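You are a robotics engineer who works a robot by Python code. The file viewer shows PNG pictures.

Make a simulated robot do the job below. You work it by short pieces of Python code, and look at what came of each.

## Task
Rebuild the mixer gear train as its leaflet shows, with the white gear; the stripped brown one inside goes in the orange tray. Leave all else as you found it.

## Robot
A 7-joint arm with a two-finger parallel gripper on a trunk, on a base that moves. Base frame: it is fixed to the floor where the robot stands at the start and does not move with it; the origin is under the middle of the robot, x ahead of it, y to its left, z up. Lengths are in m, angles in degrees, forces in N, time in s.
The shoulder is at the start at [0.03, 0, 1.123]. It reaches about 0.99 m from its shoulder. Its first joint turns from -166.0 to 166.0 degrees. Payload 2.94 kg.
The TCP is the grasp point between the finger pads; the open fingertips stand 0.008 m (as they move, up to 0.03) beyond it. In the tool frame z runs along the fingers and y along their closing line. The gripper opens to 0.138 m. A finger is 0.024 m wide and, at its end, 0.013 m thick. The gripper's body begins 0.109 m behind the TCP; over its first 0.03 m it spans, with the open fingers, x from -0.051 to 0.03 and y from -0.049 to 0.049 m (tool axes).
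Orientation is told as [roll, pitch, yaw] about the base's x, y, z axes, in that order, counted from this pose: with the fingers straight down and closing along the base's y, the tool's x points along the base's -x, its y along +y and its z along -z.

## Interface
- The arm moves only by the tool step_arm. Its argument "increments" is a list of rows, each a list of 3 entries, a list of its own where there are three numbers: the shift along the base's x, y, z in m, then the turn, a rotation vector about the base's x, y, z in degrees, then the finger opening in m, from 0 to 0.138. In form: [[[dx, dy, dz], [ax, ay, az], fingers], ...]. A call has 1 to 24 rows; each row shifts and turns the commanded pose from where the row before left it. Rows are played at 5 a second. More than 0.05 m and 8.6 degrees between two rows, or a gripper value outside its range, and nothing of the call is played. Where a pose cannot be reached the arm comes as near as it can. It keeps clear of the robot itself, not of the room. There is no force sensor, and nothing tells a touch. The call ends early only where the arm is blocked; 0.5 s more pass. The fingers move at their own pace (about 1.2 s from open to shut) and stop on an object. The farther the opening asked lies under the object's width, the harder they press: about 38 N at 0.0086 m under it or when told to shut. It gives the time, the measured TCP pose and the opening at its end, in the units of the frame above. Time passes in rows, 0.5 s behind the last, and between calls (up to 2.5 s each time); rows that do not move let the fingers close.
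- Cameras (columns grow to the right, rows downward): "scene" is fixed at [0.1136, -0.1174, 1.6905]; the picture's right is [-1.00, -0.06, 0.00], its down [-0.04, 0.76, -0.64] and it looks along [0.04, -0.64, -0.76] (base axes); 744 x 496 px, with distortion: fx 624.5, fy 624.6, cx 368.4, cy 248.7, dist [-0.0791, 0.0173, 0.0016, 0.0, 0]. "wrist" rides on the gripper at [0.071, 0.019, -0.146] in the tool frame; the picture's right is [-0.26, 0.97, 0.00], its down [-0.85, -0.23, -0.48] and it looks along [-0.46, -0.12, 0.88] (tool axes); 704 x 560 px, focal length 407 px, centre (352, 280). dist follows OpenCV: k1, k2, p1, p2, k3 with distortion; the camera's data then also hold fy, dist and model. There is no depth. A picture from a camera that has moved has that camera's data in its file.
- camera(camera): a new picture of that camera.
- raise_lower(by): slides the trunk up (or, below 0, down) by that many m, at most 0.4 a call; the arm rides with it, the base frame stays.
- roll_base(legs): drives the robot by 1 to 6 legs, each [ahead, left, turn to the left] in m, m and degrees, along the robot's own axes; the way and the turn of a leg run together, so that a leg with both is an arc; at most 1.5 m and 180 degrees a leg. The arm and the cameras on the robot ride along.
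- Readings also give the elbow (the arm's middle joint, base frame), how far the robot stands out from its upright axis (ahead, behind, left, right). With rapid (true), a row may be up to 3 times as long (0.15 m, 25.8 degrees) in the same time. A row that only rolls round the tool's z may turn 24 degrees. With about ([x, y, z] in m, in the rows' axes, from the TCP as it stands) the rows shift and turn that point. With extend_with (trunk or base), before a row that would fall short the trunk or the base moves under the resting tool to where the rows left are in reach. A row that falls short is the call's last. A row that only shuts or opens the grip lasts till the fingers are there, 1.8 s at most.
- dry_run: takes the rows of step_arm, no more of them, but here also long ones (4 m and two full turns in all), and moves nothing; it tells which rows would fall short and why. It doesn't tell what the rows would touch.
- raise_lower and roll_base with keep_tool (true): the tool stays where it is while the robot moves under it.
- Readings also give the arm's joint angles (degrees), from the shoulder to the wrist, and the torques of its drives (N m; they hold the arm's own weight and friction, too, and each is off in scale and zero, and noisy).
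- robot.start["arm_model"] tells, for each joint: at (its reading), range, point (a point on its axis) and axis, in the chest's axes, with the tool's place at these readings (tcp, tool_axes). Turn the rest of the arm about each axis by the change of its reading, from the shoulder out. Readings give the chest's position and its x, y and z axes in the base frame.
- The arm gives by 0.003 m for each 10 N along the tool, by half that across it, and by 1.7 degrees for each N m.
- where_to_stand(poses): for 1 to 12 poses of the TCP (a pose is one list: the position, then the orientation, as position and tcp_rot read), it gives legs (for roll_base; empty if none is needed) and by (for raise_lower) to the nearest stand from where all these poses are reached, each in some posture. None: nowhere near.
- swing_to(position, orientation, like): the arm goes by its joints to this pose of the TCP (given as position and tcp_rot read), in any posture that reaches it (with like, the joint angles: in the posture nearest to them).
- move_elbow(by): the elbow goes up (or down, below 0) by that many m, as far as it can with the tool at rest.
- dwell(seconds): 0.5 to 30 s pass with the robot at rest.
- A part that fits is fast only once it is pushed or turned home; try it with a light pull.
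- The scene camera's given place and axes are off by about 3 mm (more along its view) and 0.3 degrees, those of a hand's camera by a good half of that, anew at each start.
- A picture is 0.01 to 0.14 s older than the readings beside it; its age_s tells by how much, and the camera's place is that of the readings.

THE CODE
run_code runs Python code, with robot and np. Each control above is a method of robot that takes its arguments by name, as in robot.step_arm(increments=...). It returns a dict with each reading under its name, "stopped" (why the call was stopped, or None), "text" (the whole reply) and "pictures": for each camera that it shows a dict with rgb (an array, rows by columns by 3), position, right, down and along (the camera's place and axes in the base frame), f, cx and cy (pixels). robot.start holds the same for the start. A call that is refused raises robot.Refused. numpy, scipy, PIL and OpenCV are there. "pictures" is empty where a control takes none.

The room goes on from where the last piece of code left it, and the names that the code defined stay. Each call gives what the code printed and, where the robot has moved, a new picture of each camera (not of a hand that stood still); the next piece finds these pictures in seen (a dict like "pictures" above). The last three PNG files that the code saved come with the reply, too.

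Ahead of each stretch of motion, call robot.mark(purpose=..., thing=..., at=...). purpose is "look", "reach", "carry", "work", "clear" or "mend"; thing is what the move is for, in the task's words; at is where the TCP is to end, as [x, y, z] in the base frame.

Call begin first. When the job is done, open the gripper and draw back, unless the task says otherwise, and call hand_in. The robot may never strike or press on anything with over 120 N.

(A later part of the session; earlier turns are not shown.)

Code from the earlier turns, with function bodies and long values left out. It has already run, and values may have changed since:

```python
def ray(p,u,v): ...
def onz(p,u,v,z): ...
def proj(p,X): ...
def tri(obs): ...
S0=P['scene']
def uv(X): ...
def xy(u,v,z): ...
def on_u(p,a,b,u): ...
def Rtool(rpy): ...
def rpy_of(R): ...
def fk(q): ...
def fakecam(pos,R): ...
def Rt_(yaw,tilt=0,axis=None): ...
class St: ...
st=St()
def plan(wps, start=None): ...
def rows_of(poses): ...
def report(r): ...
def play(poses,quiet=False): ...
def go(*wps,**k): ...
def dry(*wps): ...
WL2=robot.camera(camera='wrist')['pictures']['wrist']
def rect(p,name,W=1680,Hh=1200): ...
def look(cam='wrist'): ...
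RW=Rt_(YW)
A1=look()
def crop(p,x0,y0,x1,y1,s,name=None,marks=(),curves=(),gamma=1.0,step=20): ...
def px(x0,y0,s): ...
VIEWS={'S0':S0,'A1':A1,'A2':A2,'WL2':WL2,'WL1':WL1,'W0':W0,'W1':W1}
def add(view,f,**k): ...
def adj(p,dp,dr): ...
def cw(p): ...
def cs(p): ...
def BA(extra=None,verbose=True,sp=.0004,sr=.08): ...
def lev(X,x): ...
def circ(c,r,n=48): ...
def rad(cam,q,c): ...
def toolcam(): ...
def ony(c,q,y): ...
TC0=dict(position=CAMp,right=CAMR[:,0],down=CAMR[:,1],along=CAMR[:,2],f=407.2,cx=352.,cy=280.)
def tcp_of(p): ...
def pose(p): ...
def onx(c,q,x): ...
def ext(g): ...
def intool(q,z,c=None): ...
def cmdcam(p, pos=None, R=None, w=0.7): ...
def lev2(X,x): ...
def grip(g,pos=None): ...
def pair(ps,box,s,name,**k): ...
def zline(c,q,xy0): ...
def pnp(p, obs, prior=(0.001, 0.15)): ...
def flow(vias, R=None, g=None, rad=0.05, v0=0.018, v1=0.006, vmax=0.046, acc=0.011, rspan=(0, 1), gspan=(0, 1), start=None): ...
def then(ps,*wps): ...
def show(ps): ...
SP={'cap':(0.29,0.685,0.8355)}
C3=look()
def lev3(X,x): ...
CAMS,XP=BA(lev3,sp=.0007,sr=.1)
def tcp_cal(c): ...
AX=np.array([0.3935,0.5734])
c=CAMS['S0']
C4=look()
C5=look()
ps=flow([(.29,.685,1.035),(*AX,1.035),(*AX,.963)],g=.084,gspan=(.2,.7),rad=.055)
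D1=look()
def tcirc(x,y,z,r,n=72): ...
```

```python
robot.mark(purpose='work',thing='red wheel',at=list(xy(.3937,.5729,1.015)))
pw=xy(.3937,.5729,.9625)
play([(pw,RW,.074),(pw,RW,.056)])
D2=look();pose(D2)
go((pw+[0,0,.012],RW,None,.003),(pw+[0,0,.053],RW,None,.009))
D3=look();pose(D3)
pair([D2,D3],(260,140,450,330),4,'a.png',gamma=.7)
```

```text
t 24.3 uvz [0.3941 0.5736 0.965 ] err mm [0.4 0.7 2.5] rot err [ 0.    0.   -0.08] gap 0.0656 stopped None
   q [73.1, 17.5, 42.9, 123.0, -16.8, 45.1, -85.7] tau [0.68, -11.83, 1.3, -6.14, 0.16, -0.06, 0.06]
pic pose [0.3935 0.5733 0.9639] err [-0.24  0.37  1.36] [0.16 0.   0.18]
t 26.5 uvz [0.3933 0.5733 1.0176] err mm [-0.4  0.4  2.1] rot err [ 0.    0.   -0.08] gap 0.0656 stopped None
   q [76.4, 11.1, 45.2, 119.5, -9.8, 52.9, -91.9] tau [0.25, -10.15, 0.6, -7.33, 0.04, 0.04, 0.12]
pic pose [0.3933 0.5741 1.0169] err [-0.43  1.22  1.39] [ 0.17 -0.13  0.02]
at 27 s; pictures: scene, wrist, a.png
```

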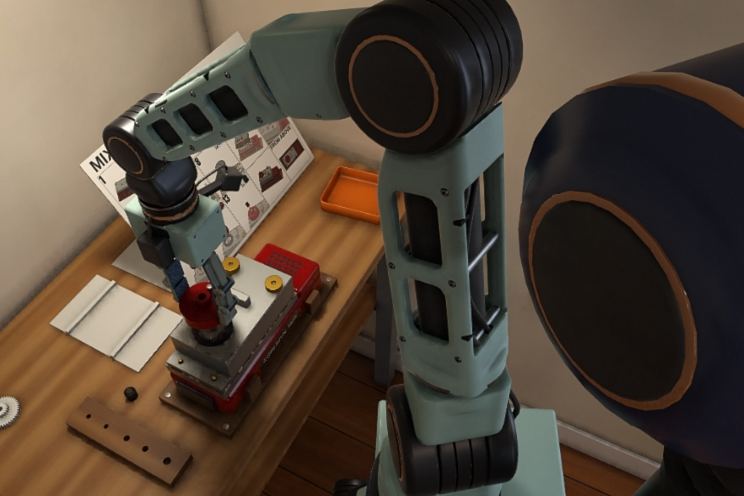

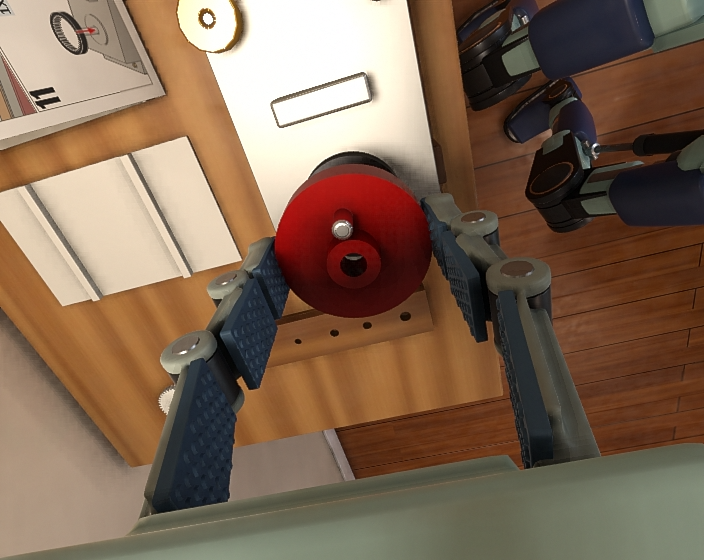

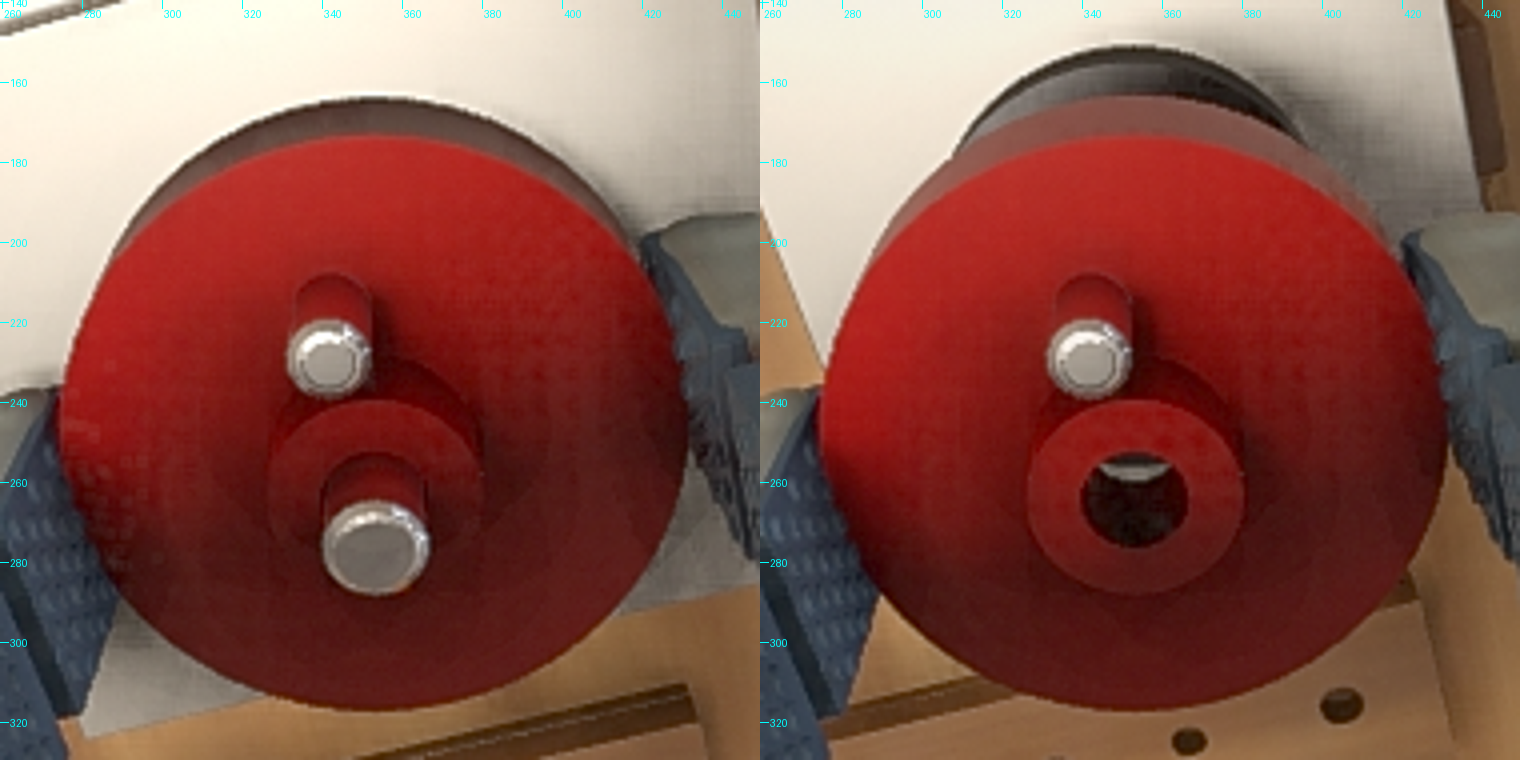

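```python
SP['wheel']=(0.15,0.555,0.8298)
ps=flow([(.30,.566,1.02),(.15,.555,.96),(.15,.555,.836)],rad=.07)
ps=then(ps,(xy(*SP['wheel']),None,None,.0032))
print(len(ps),robot.dry_run(increments=rows_of(ps))['text'])
robot.mark(purpose='carry',thing='red wheel',at=list(xy(*SP['wheel'])))
play(ps)
D4=look();pose(D4)
crop(D4,150,0,560,330,4,'a.png',gamma=.7)
```

```text
13 every row is in reach
t 29.3 uvz [0.1498 0.556  0.8315] err mm [-0.2  1.   1.7] rot err [-0.1   0.   -0.18] gap 0.0656 stopped None
   q [27.5, 37.4, 33.7, 123.7, -41.6, 30.6, -28.4] tau [0.64, -15.46, 1.85, -3.63, 0.04, -0.32, 0.04]
pic pose [0.1511 0.5547 0.8313] err [ 1.13 -0.29  1.55] [ 0.05 -0.06  0.07]
at 29 s; pictures: scene, wrist, a.png
```

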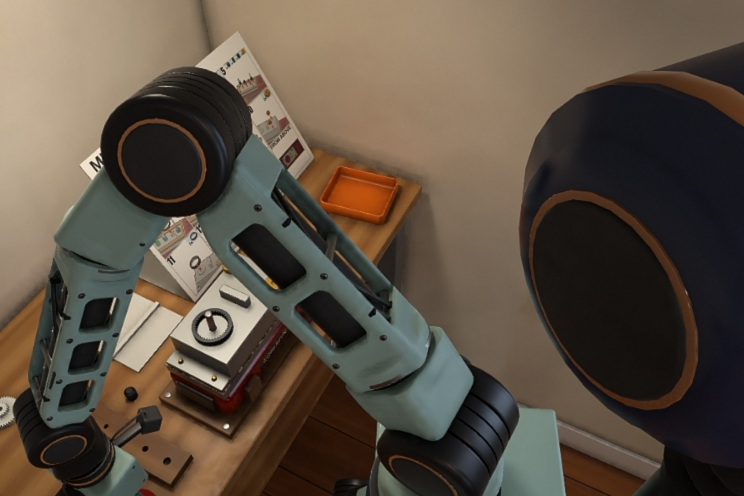

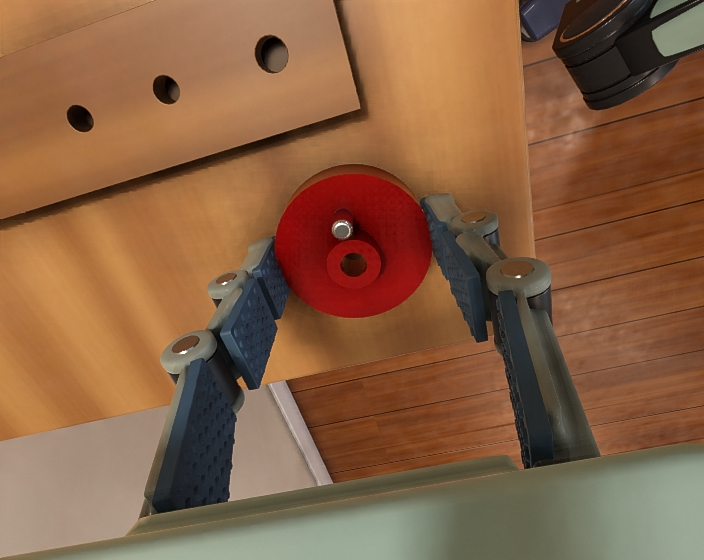

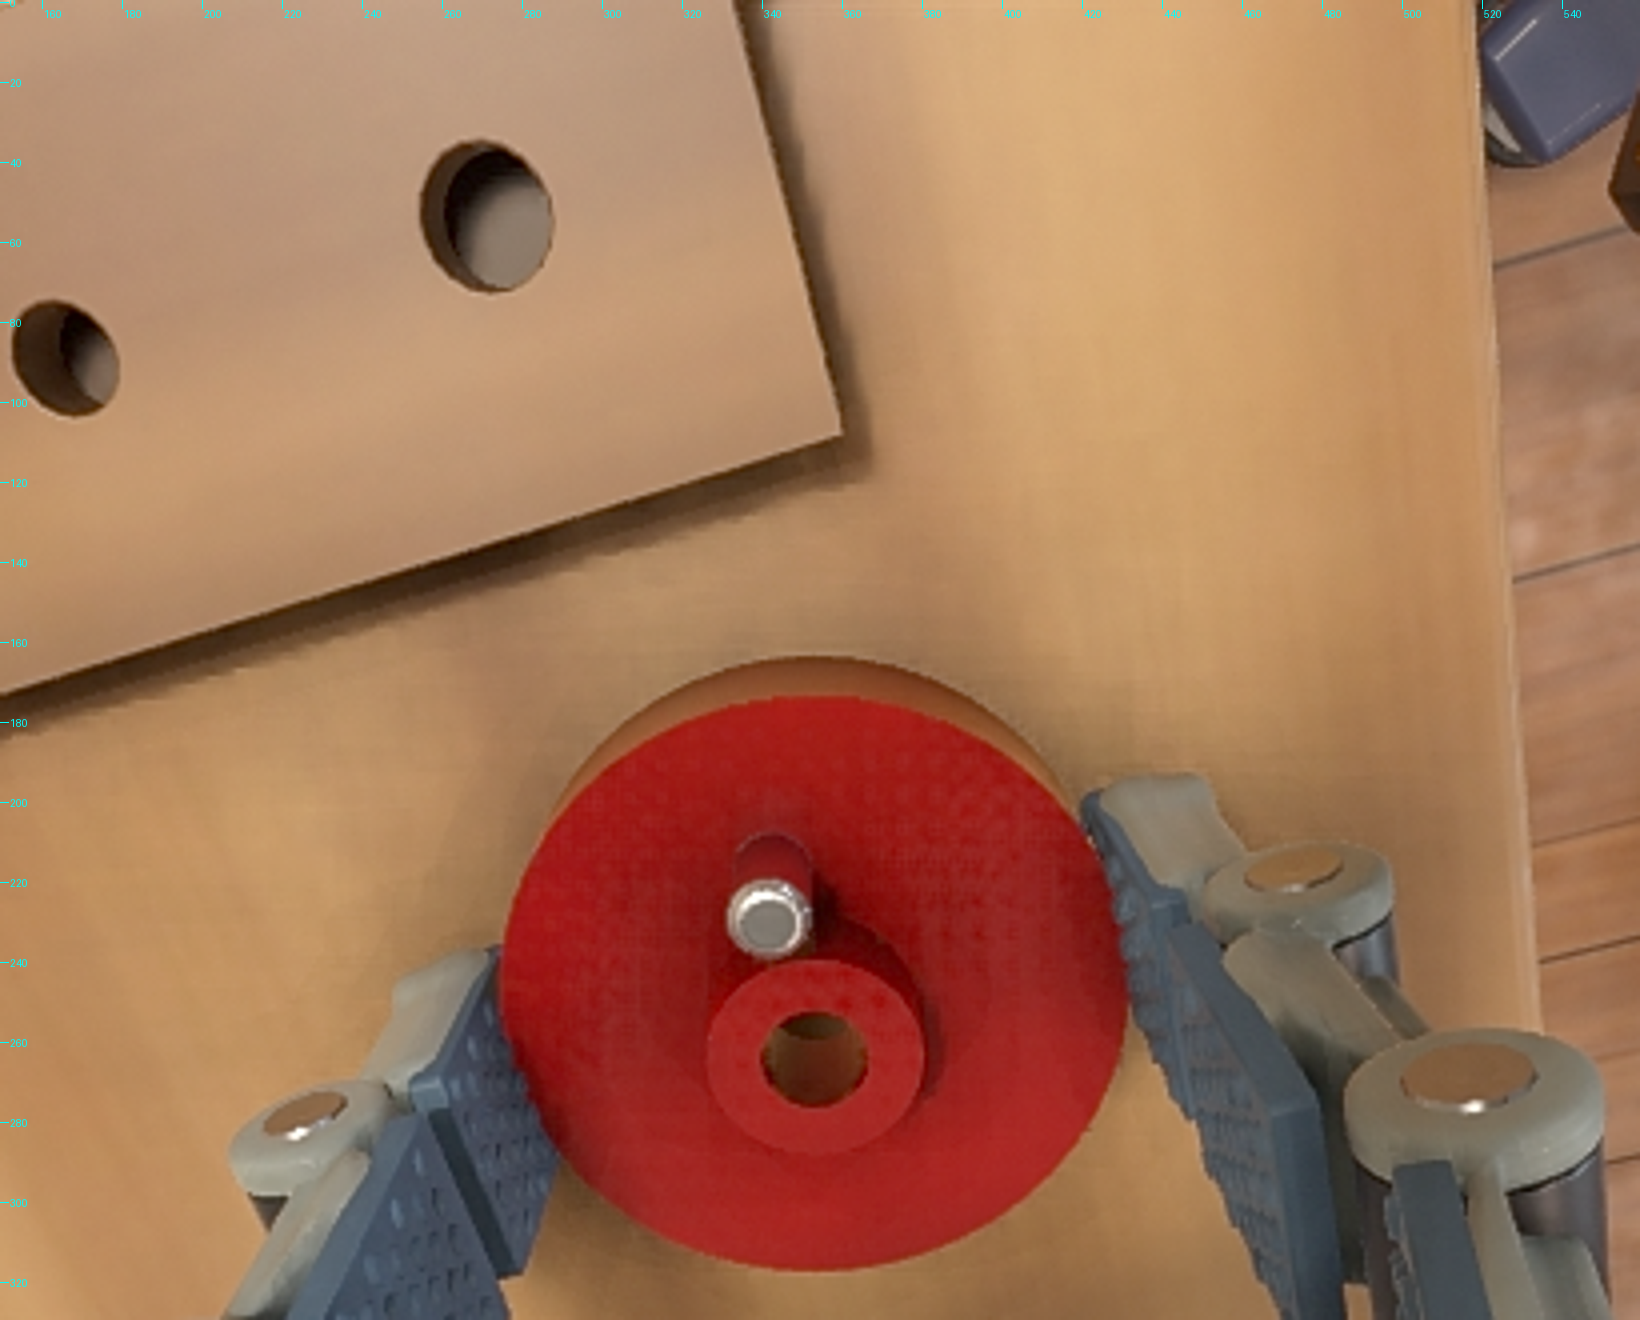

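```python
S2=seen['scene'];c=cs(S2)
crop(S2,180,295,245,360,14,'a.png',gamma=.7,curves=[proj(c,circ(xy(*AX,.9445),.029,60)),proj(c,circ(xy(*AX,.9328),.029,60)),proj(c,circ(xy(*AX,.974),.004,20))])
c=cw(cmdcam(D3,pw+[0,0,.054],RW))
for z in (.9328,.943,.945): print(z,rad(c,px(260,140,4)(1137-760,44),xy(*AX,z)),rad(c,px(260,140,4)(1137-760,62),xy(*AX,z)))
```

```text
0.9328 0.02887548536022972 0.026467076536522346
0.943 0.030838119547991923 0.028536310930994523
0.945 0.03122296105081983 0.028942057675004643
at 29 s; pictures: a.png
```

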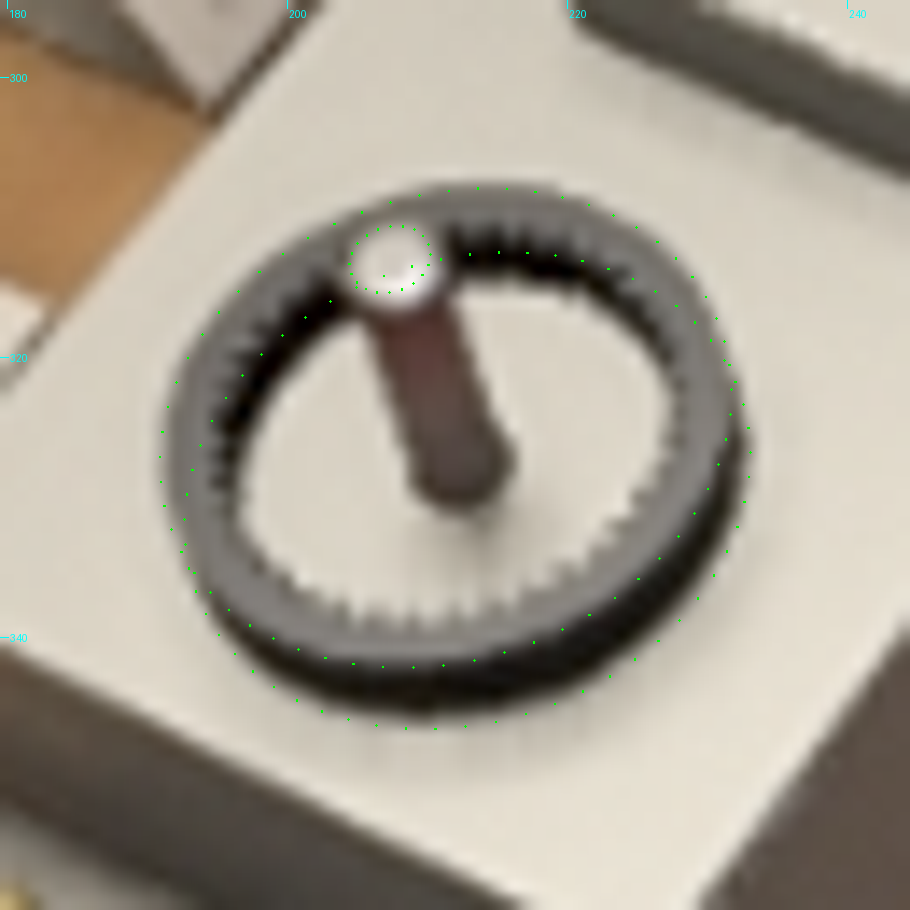

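```python
robot.mark(purpose='clear',thing='red wheel',at=list(xy(.15,.555,.88)))
play([(st.p,RW,.082)])
D5=look()
pair([D4,D5],(260,140,450,330),4,'a.png',gamma=.7)
robot.mark(purpose='reach',thing='black ring',at=list(xy(*AX,.9615)))
ps=flow([(.15,.555,.96),(.29,.568,1.015),(*AX,1.015),(*AX,.9615)],g=.073,gspan=(.4,.8),rad=[.07,.04,.04])
print(len(ps));play(ps)
E1=look();pose(E1)
crop(E1,230,150,480,360,5,'b.png',gamma=.7,curves=[tcirc(0,0,.9625-.945,.0285),tcirc(0,0,.9625-.974,.0037)])
```

```text
t 29.9 uvz [0.1498 0.5548 0.8295] err mm [-0.2 -0.2 -0.3] rot err [ 0.    0.   -0.18] gap 0.0826 stopped None
   q [27.2, 37.5, 33.4, 123.8, -41.8, 30.3, -28.1] tau [1.06, -15.32, 2.53, -4.25, 0.21, 0.07, 0.03]
12
t 33.0 uvz [0.3931 0.5753 0.9631] err mm [-0.4  1.9  1.6] rot err [-0.1  -0.1  -0.08] gap 0.0735 stopped None
   q [74.6, 18.5, 45.2, 122.8, -18.6, 45.5, -83.9] tau [0.67, -11.53, 1.54, -6.47, 0.15, 0.05, 0.01]
pic pose [0.3922 0.5736 0.9619] err [-1.35  0.15  0.41] [-0.03 -0.15  0.11]
at 33 s; pictures: scene, wrist, a.png, b.png
```

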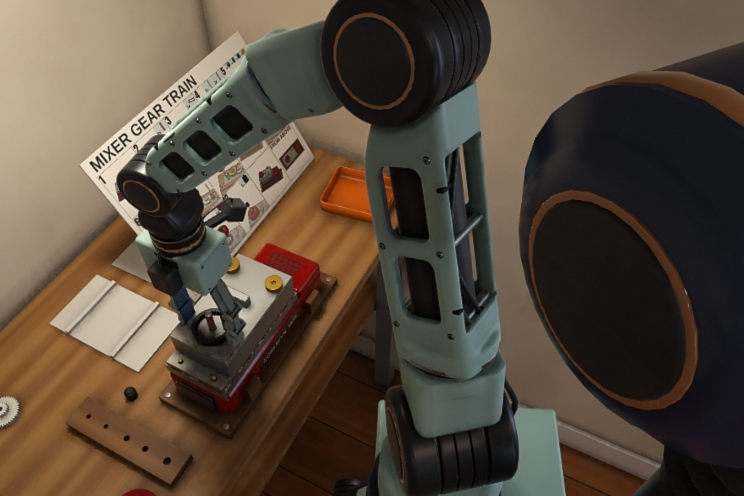

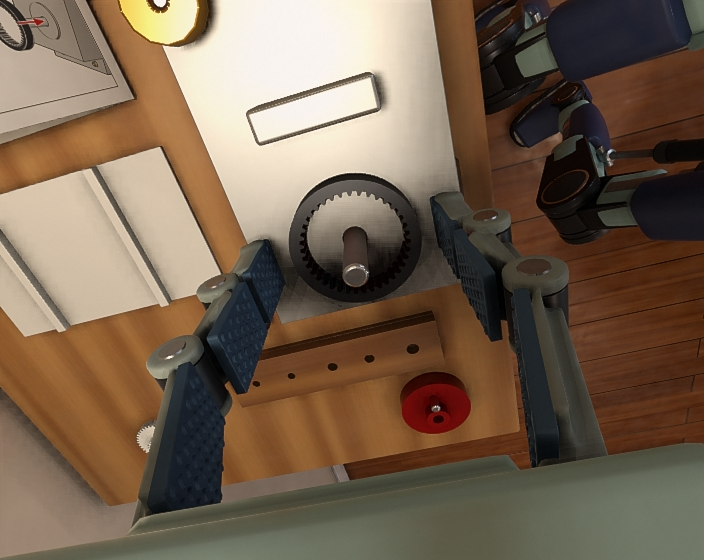

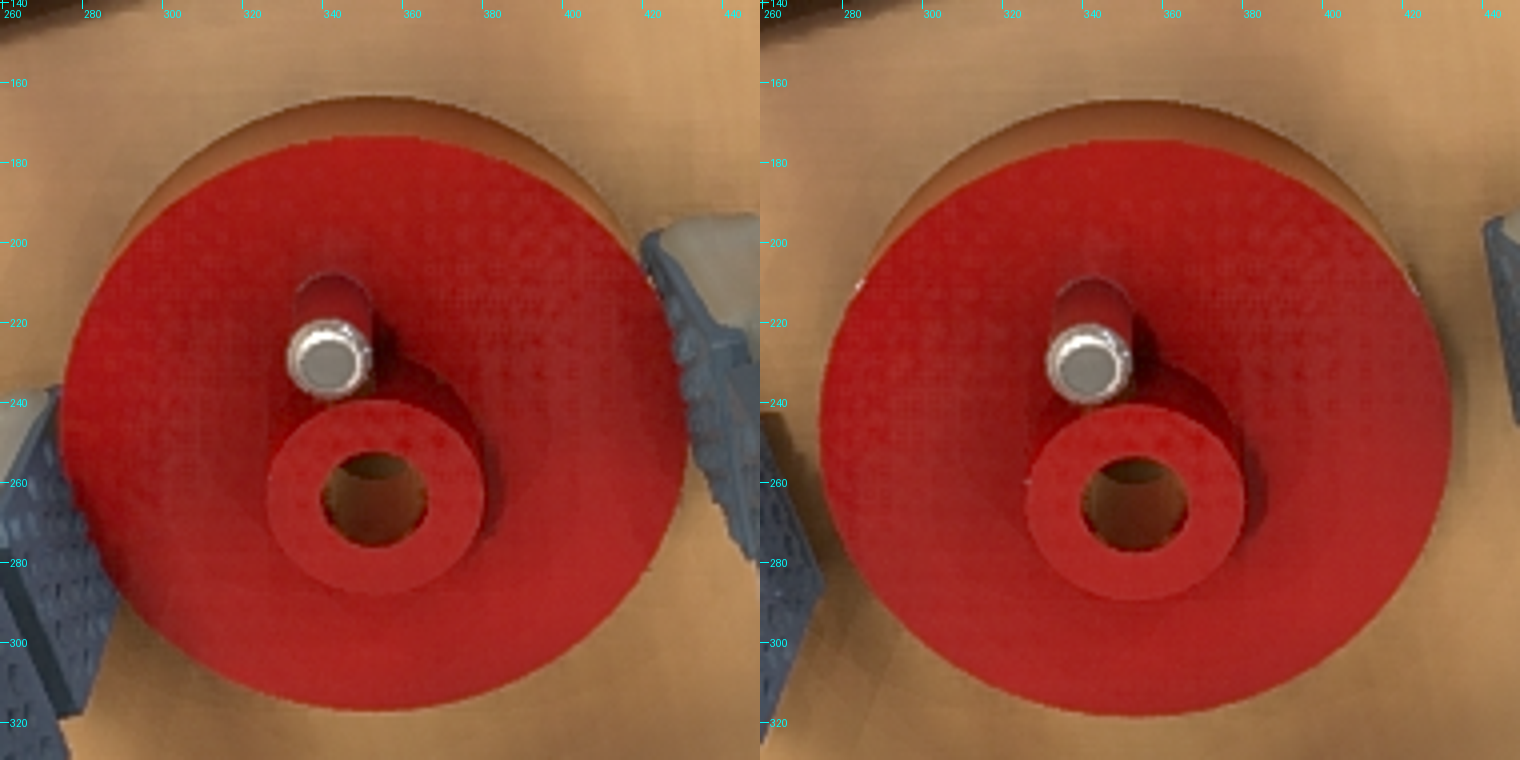

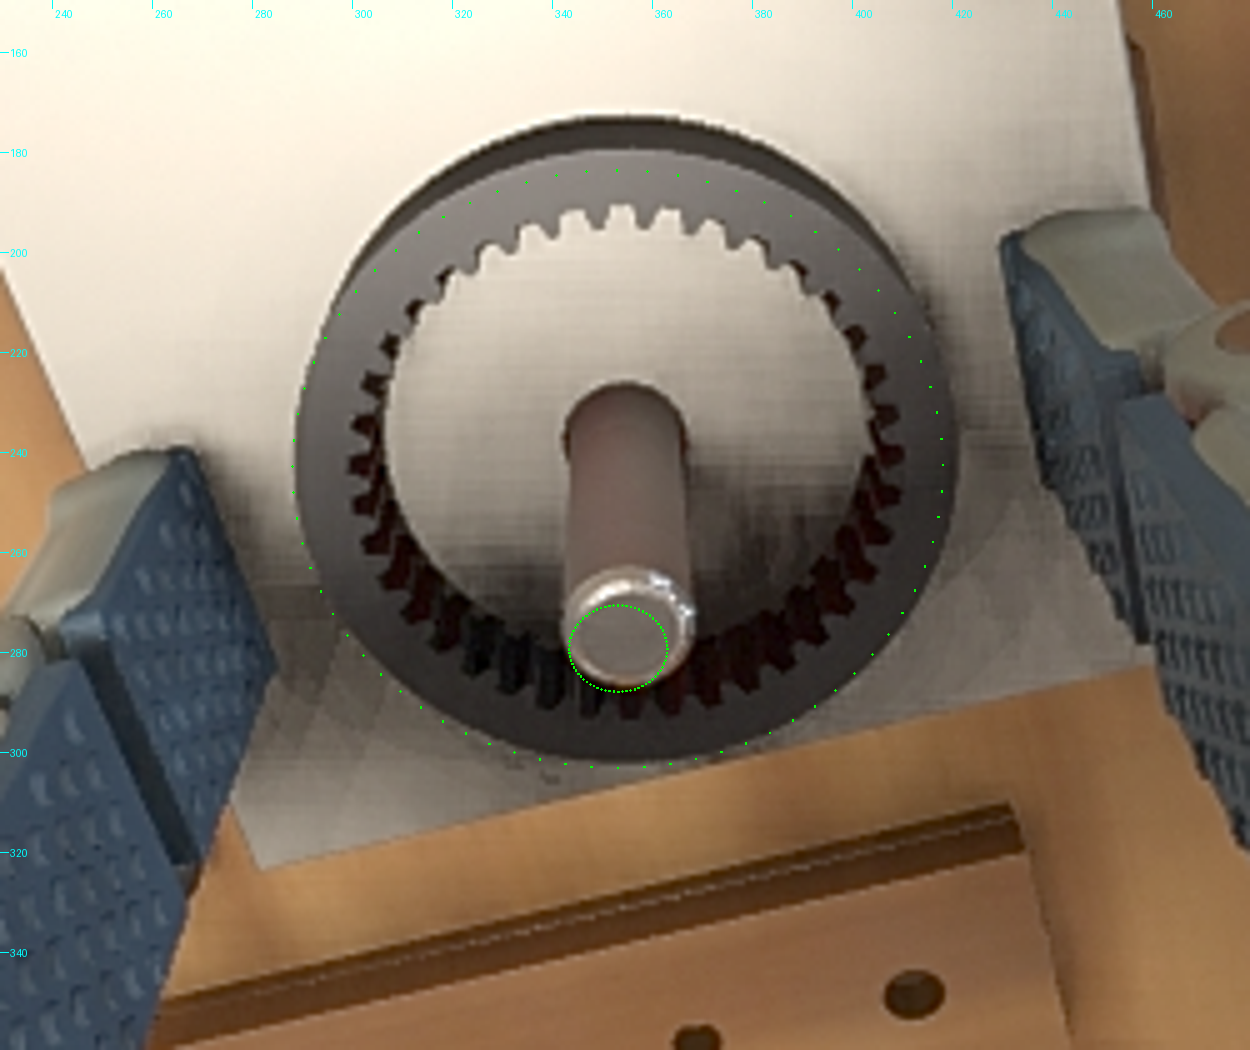

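```python
pr=xy(.3937,.5729,.9612)
robot.mark(purpose='work',thing='black ring',at=list(pr+[0,0,.055]))
play([(pr,RW,.065),(pr,RW,.048)])
E2=look();pose(E2)
go((pr+[0,0,.009],RW,None,.003),(pr+[0,0,.055],RW,None,.014))
E3=look();pose(E3)
pair([E2,E3],(260,140,450,330),4,'a.png',gamma=.7)
```

```text
t 34.5 uvz [0.3922 0.5732 0.9628] err mm [-1.5  0.3  1.6] rot err [-0.1  -0.1  -0.08] gap 0.0562 stopped None
   q [74.7, 18.4, 45.2, 122.9, -18.5, 45.4, -84.0] tau [0.33, -11.87, 1.25, -5.96, 0.03, -0.06, 0.1]
pic pose [0.3929 0.5744 0.9621] err [-0.79  1.53  0.85] [ 0.15 -0.08  0.19]
t 36.3 uvz [0.3919 0.5729 1.0184] err mm [-1.8  0.   2.2] rot err [0.   0.   0.02] gap 0.0562 stopped None
   q [78.8, 11.4, 48.1, 119.5, -10.7, 53.3, -91.1] tau [0.4, -9.59, 0.82, -6.99, 0.03, -0.06, 0.11]
pic pose [0.3945 0.5725 1.0172] err [ 0.85 -0.39  1.  ] [ 0.08 -0.18  0.14]
at 36 s; pictures: scene, wrist, a.png
```

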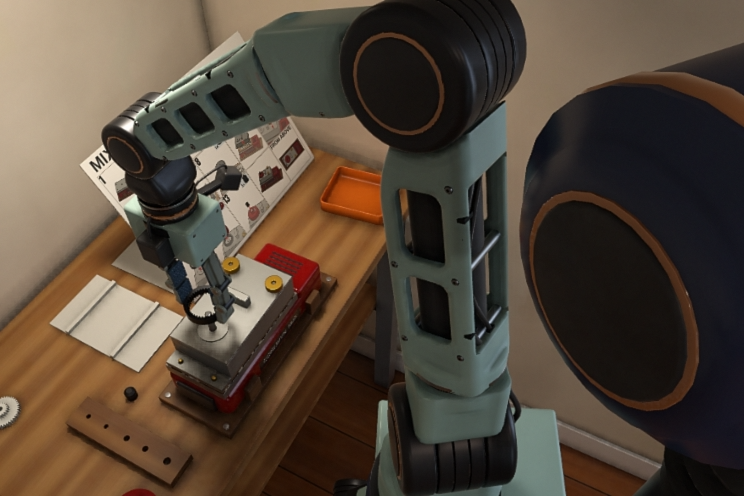

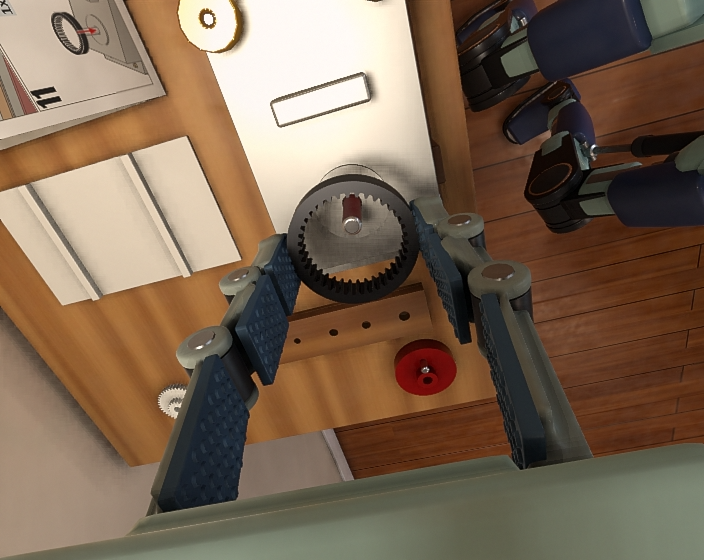

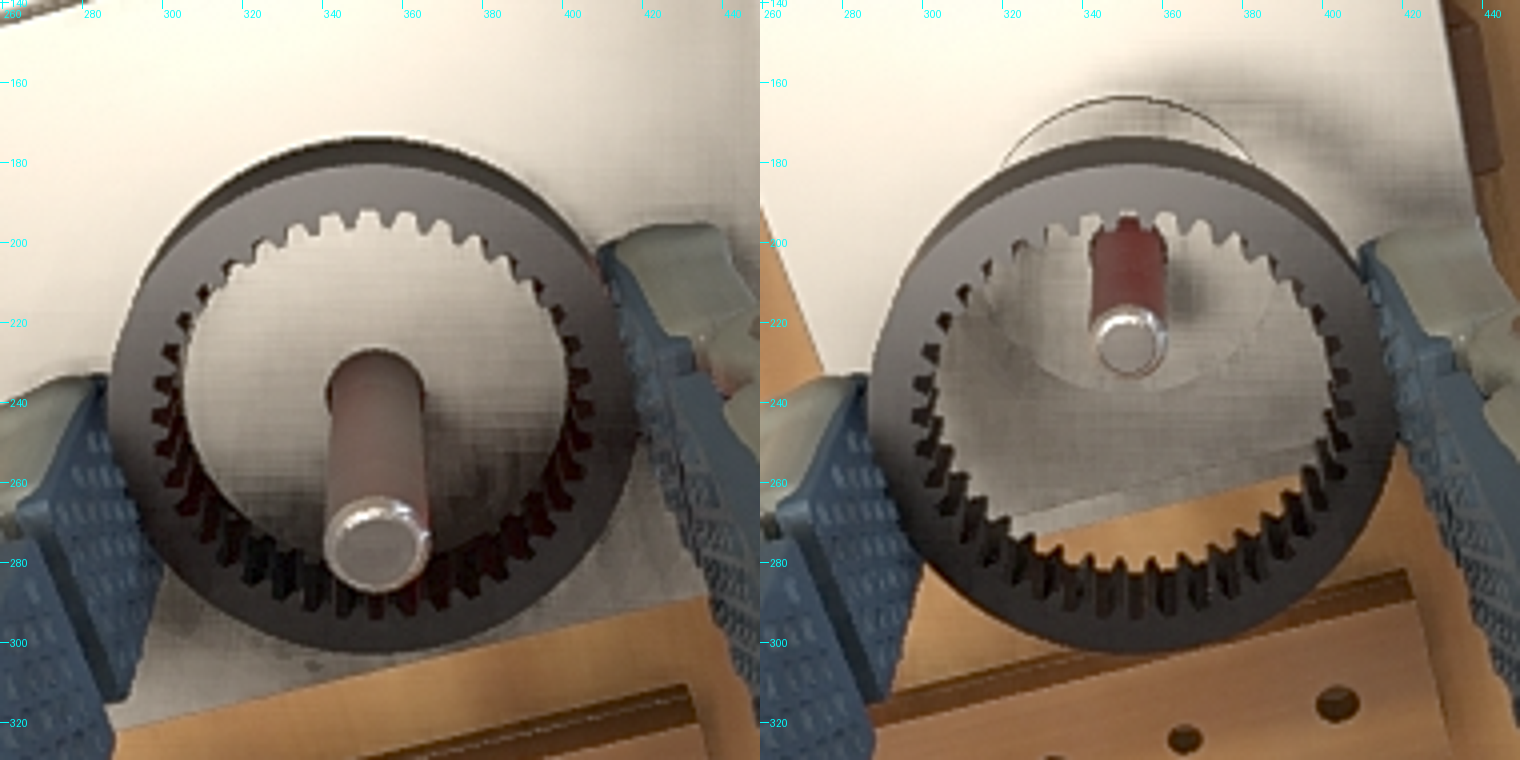

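```python
SP['ring']=(0.15,0.67,0.8305)
ps=flow([(.30,.61,1.02),(.15,.67,.96),(.15,.67,.8365)],rad=.07)
ps=then(ps,(xy(*SP['ring']),None,None,.0032))
robot.mark(purpose='carry',thing='black ring',at=list(xy(*SP['ring'])))
play(ps)
E4=look();pose(E4)
c=CAMS['WL2'];n=XP['nutF']
crop(WL2,560,0,680,80,10,'a.png',gamma=.7,curves=[proj(c,circ(n,.013,60)),proj(c,circ(np.r_[n[:2],.9382],.013,60)),proj(c,circ(np.r_[n[:2],.9328],.013,60))])
c=CAMS['A1']
crop(A1,315,130,385,200,12,'b.png',gamma=.7,curves=[proj(c,circ(n,.013,60)),proj(c,circ(np.r_[n[:2],.9382],.013,60)),proj(c,circ(np.r_[n[:2],.9328],.013,60))])
```

```text
t 39.5 uvz [0.1504 0.671  0.8314] err mm [0.4 1.  0.9] rot err [ 0.   -0.1   0.02] gap 0.0562 stopped None
   q [30.1, 48.4, 34.9, 101.3, -39.0, 43.0, -40.8] tau [0.21, -20.86, 3.28, -5.31, 0.15, 0.13, 0.09]
pic pose [0.1499 0.6717 0.8302] err [-0.13  1.73 -0.27] [ 0.12 -0.09  0.23]
at 39 s; pictures: scene, wrist, a.png, b.png
```

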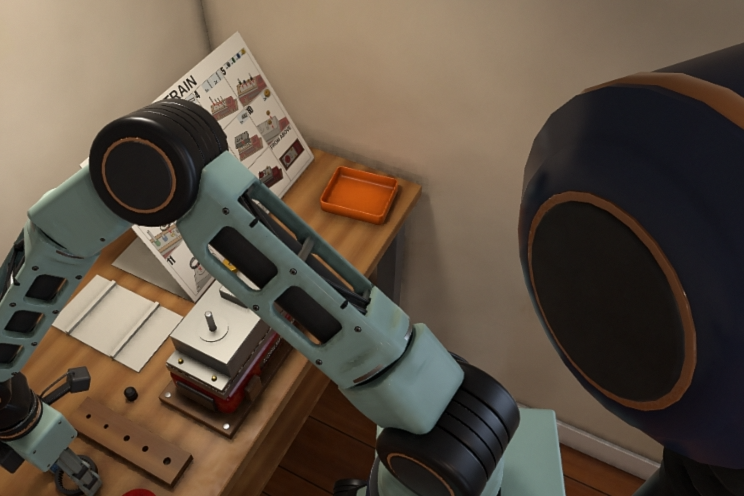

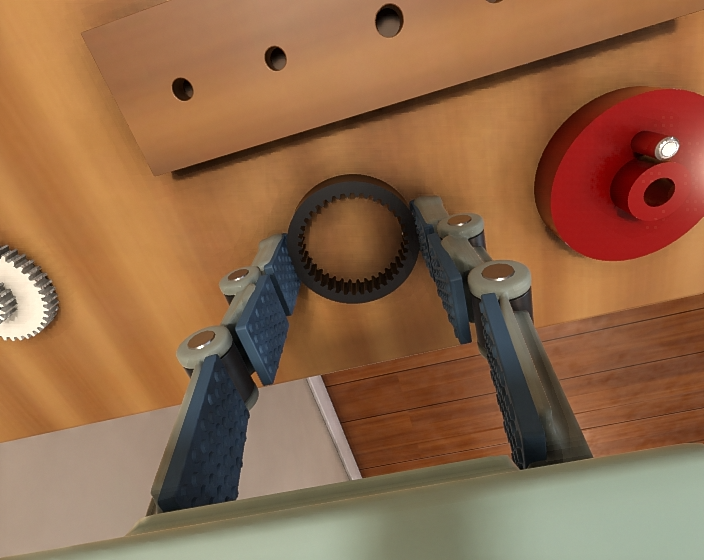

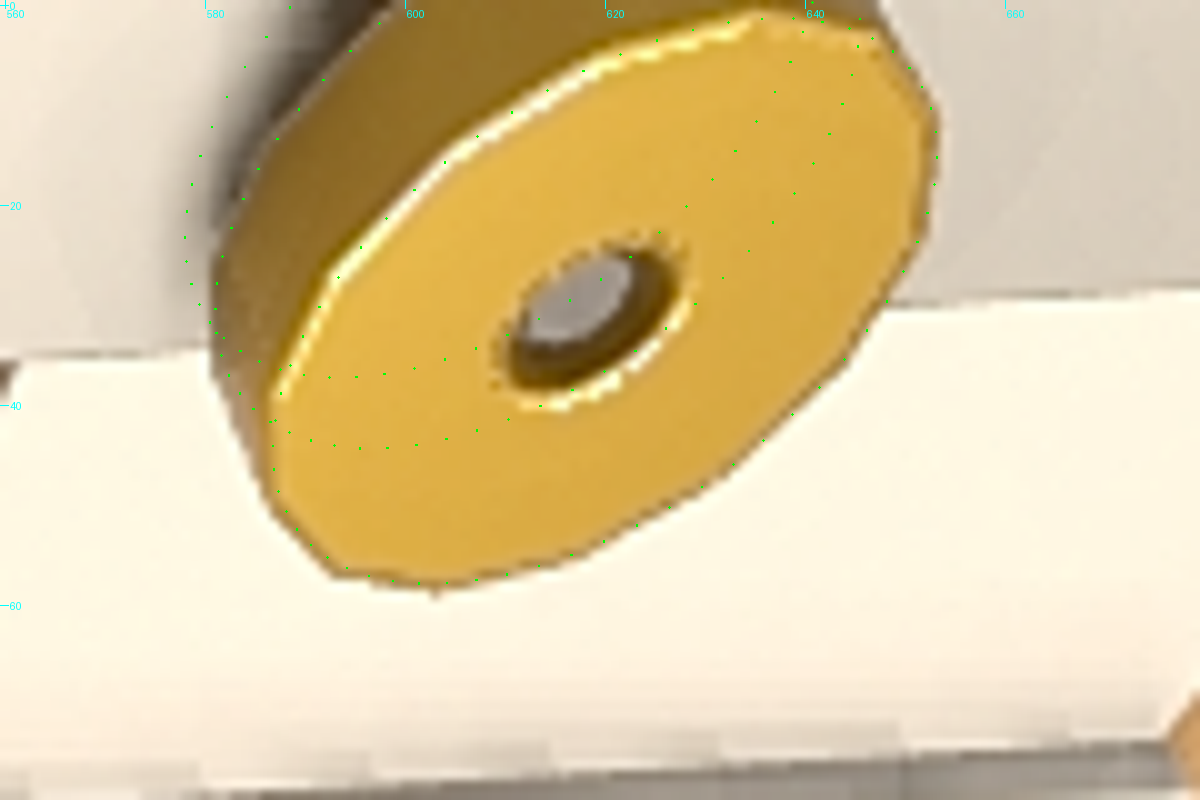

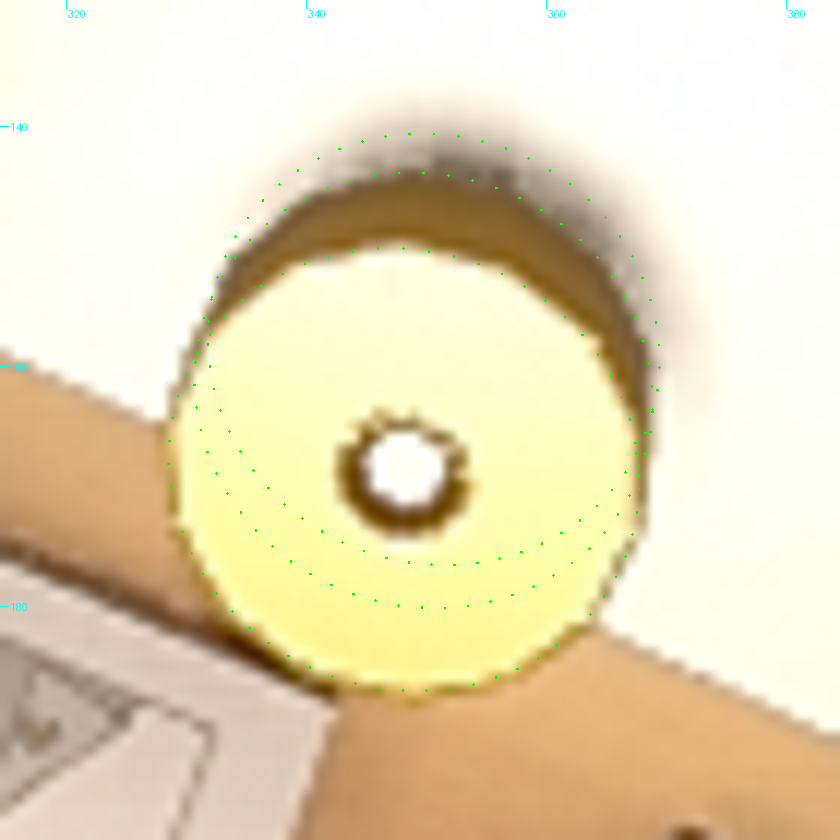

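```python
robot.mark(purpose='clear',thing='black ring',at=list(xy(.15,.67,.88)))
play([(st.p,RW,.073)])
E5=look()
pair([E4,E5],(260,140,450,330),4,'a.png',gamma=.7)
NF=np.array([.4963,.6123]);NN=np.array([.4968,.5346])
robot.mark(purpose='reach',thing='far brass knob',at=list(xy(*NF,.9675)))
ps=flow([(.15,.67,.95),(.32,.645,1.025),(*NF,1.025),(*NF,.9675)],g=.043,gspan=(.3,.8),rad=[.07,.05,.04])
print(len(ps));play(ps)
F1=look();pose(F1)
crop(F1,270,170,440,320,7,'b.png',gamma=.7,curves=[tcirc(0,0,.9685-.9482,.013),tcirc(0,0,.9685-.9482,.003,24)])
```

```text
t 40.0 uvz [0.1504 0.671  0.8315] err mm [0.4 1.  1. ] rot err [ 0.   -0.1   0.02] gap 0.073 stopped None
   q [30.1, 48.5, 34.9, 101.3, -39.0, 43.1, -40.8] tau [0.5, -19.92, 3.33, -5.16, 0.17, 0.02, 0.08]
15
t 43.5 uvz [0.4948 0.6127 0.9687] err mm [-1.5  0.4  1.2] rot err [ 0.3  -0.1   0.12] gap 0.0436 stopped None
   q [81.4, 27.4, 42.8, 109.4, -23.5, 51.9, -93.4] tau [0.51, -15.66, 2.1, -6.25, 0.06, -0.22, 0.11]
pic pose [0.4946 0.6137 0.9685] err [-1.72  1.36  1.03] [ 0.39 -0.08  0.33]
at 43 s; pictures: scene, wrist, a.png, b.png
```

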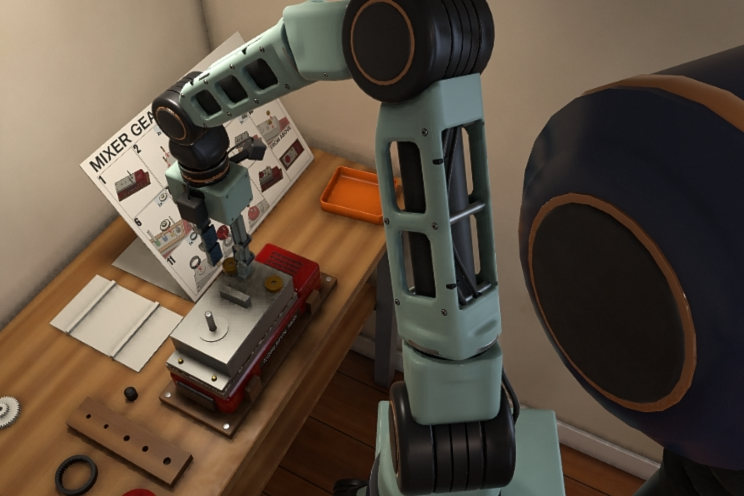

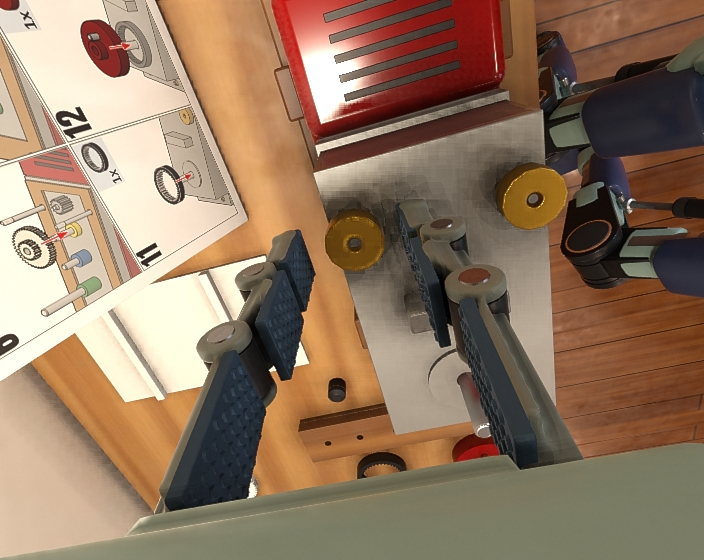

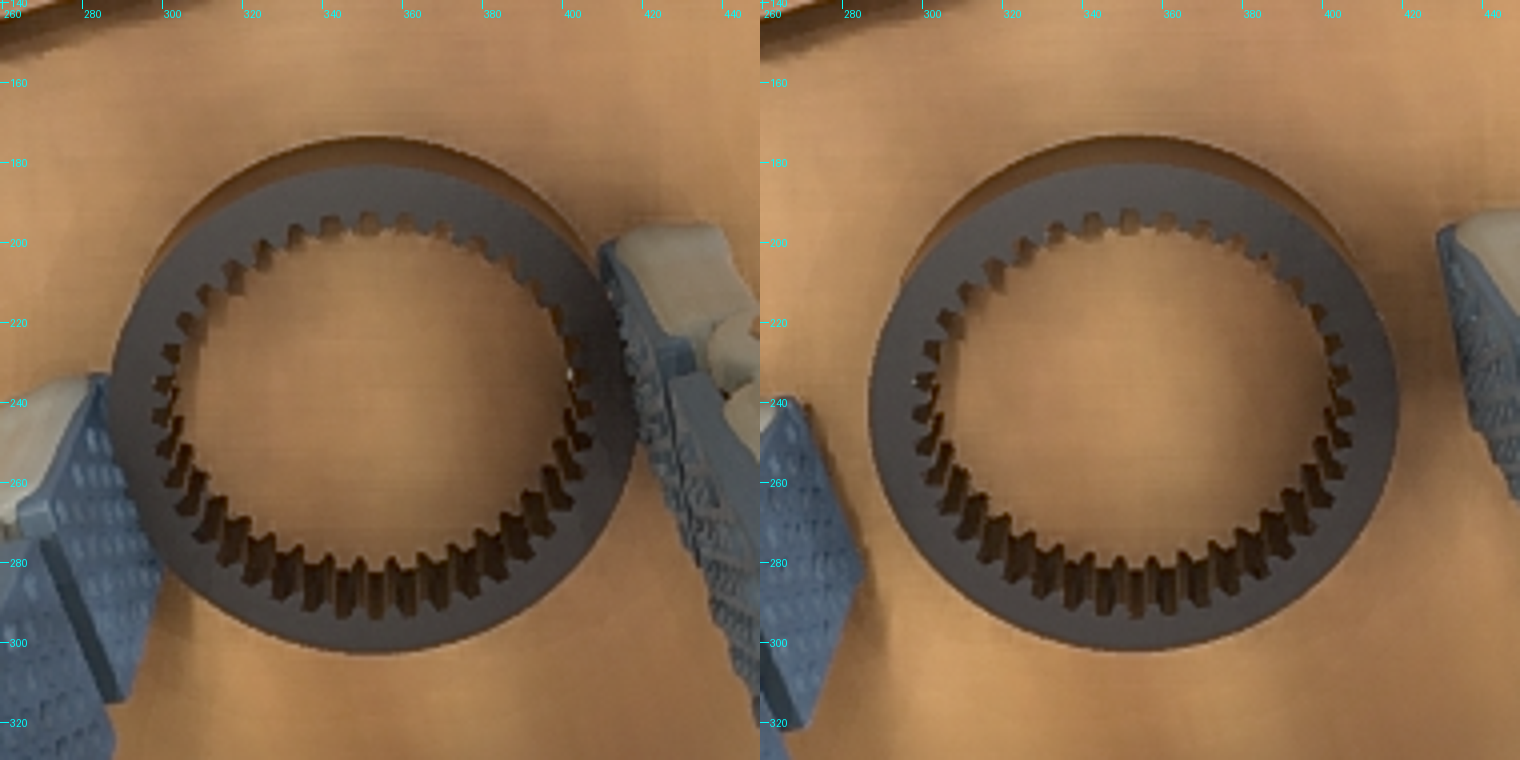

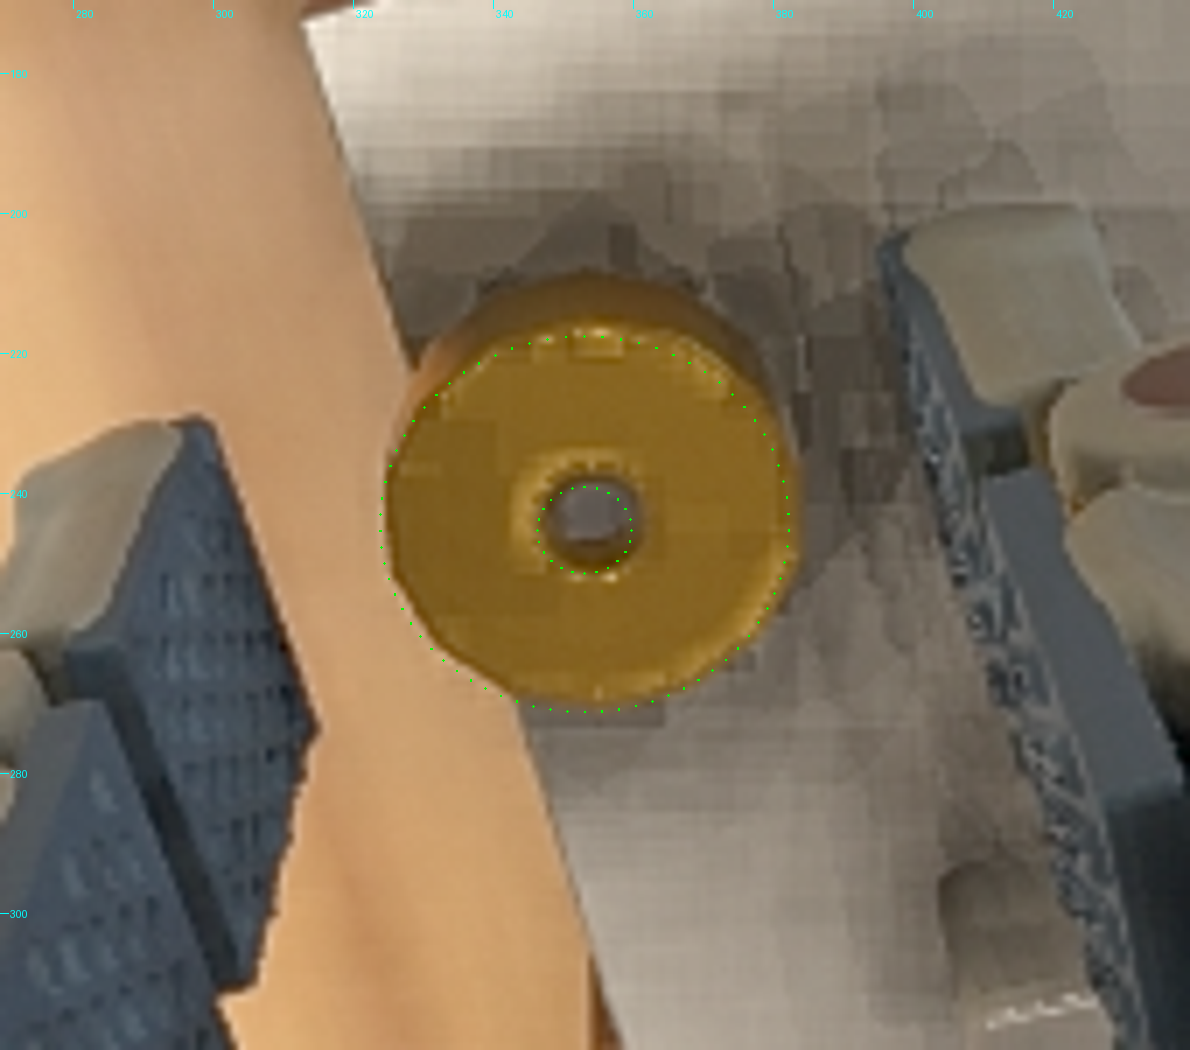

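```python
pnF=xy(.4965,.6121,.9672)
robot.mark(purpose='work',thing='far brass knob',at=list(pnF+[0,0,.03]))
play([(pnF,RW,.034),(pnF,RW,.015)])
F2=look();pose(F2)
go((pnF+[0,0,.0075],RW,None,.0025))
F3=look();pose(F3)
pair([F2,F3],(280,160,430,310),5,'a.png',gamma=.7)
```

```text
t 44.4 uvz [0.4967 0.6139 0.9687] err mm [0.2 1.8 1.5] rot err [ 0.3  -0.1   0.12] gap 0.0268 stopped None
   q [81.5, 27.3, 42.8, 109.6, -23.4, 51.7, -93.5] tau [0.08, -14.55, 2.41, -6.72, 0.08, 0.13, 0.13]
pic pose [0.4966 0.6121 0.9677] err [ 0.1  -0.02  0.47] [ 0.35 -0.2   0.47]
t 45.2 uvz [0.4967 0.6139 0.9687] err mm [ 0.2  1.8 -6. ] rot err [0.3  0.   0.12] gap 0.0268 stopped None
   q [81.7, 27.1, 42.9, 109.7, -23.1, 51.7, -93.8] tau [1.33, -23.21, 4.02, -10.82, -0.02, 0.91, 0.04]
pic pose [0.4965 0.6122 0.9675] err [-0.02  0.09 -7.23] [ 0.25 -0.01  0.39]
at 45 s; pictures: scene, wrist, a.png
```

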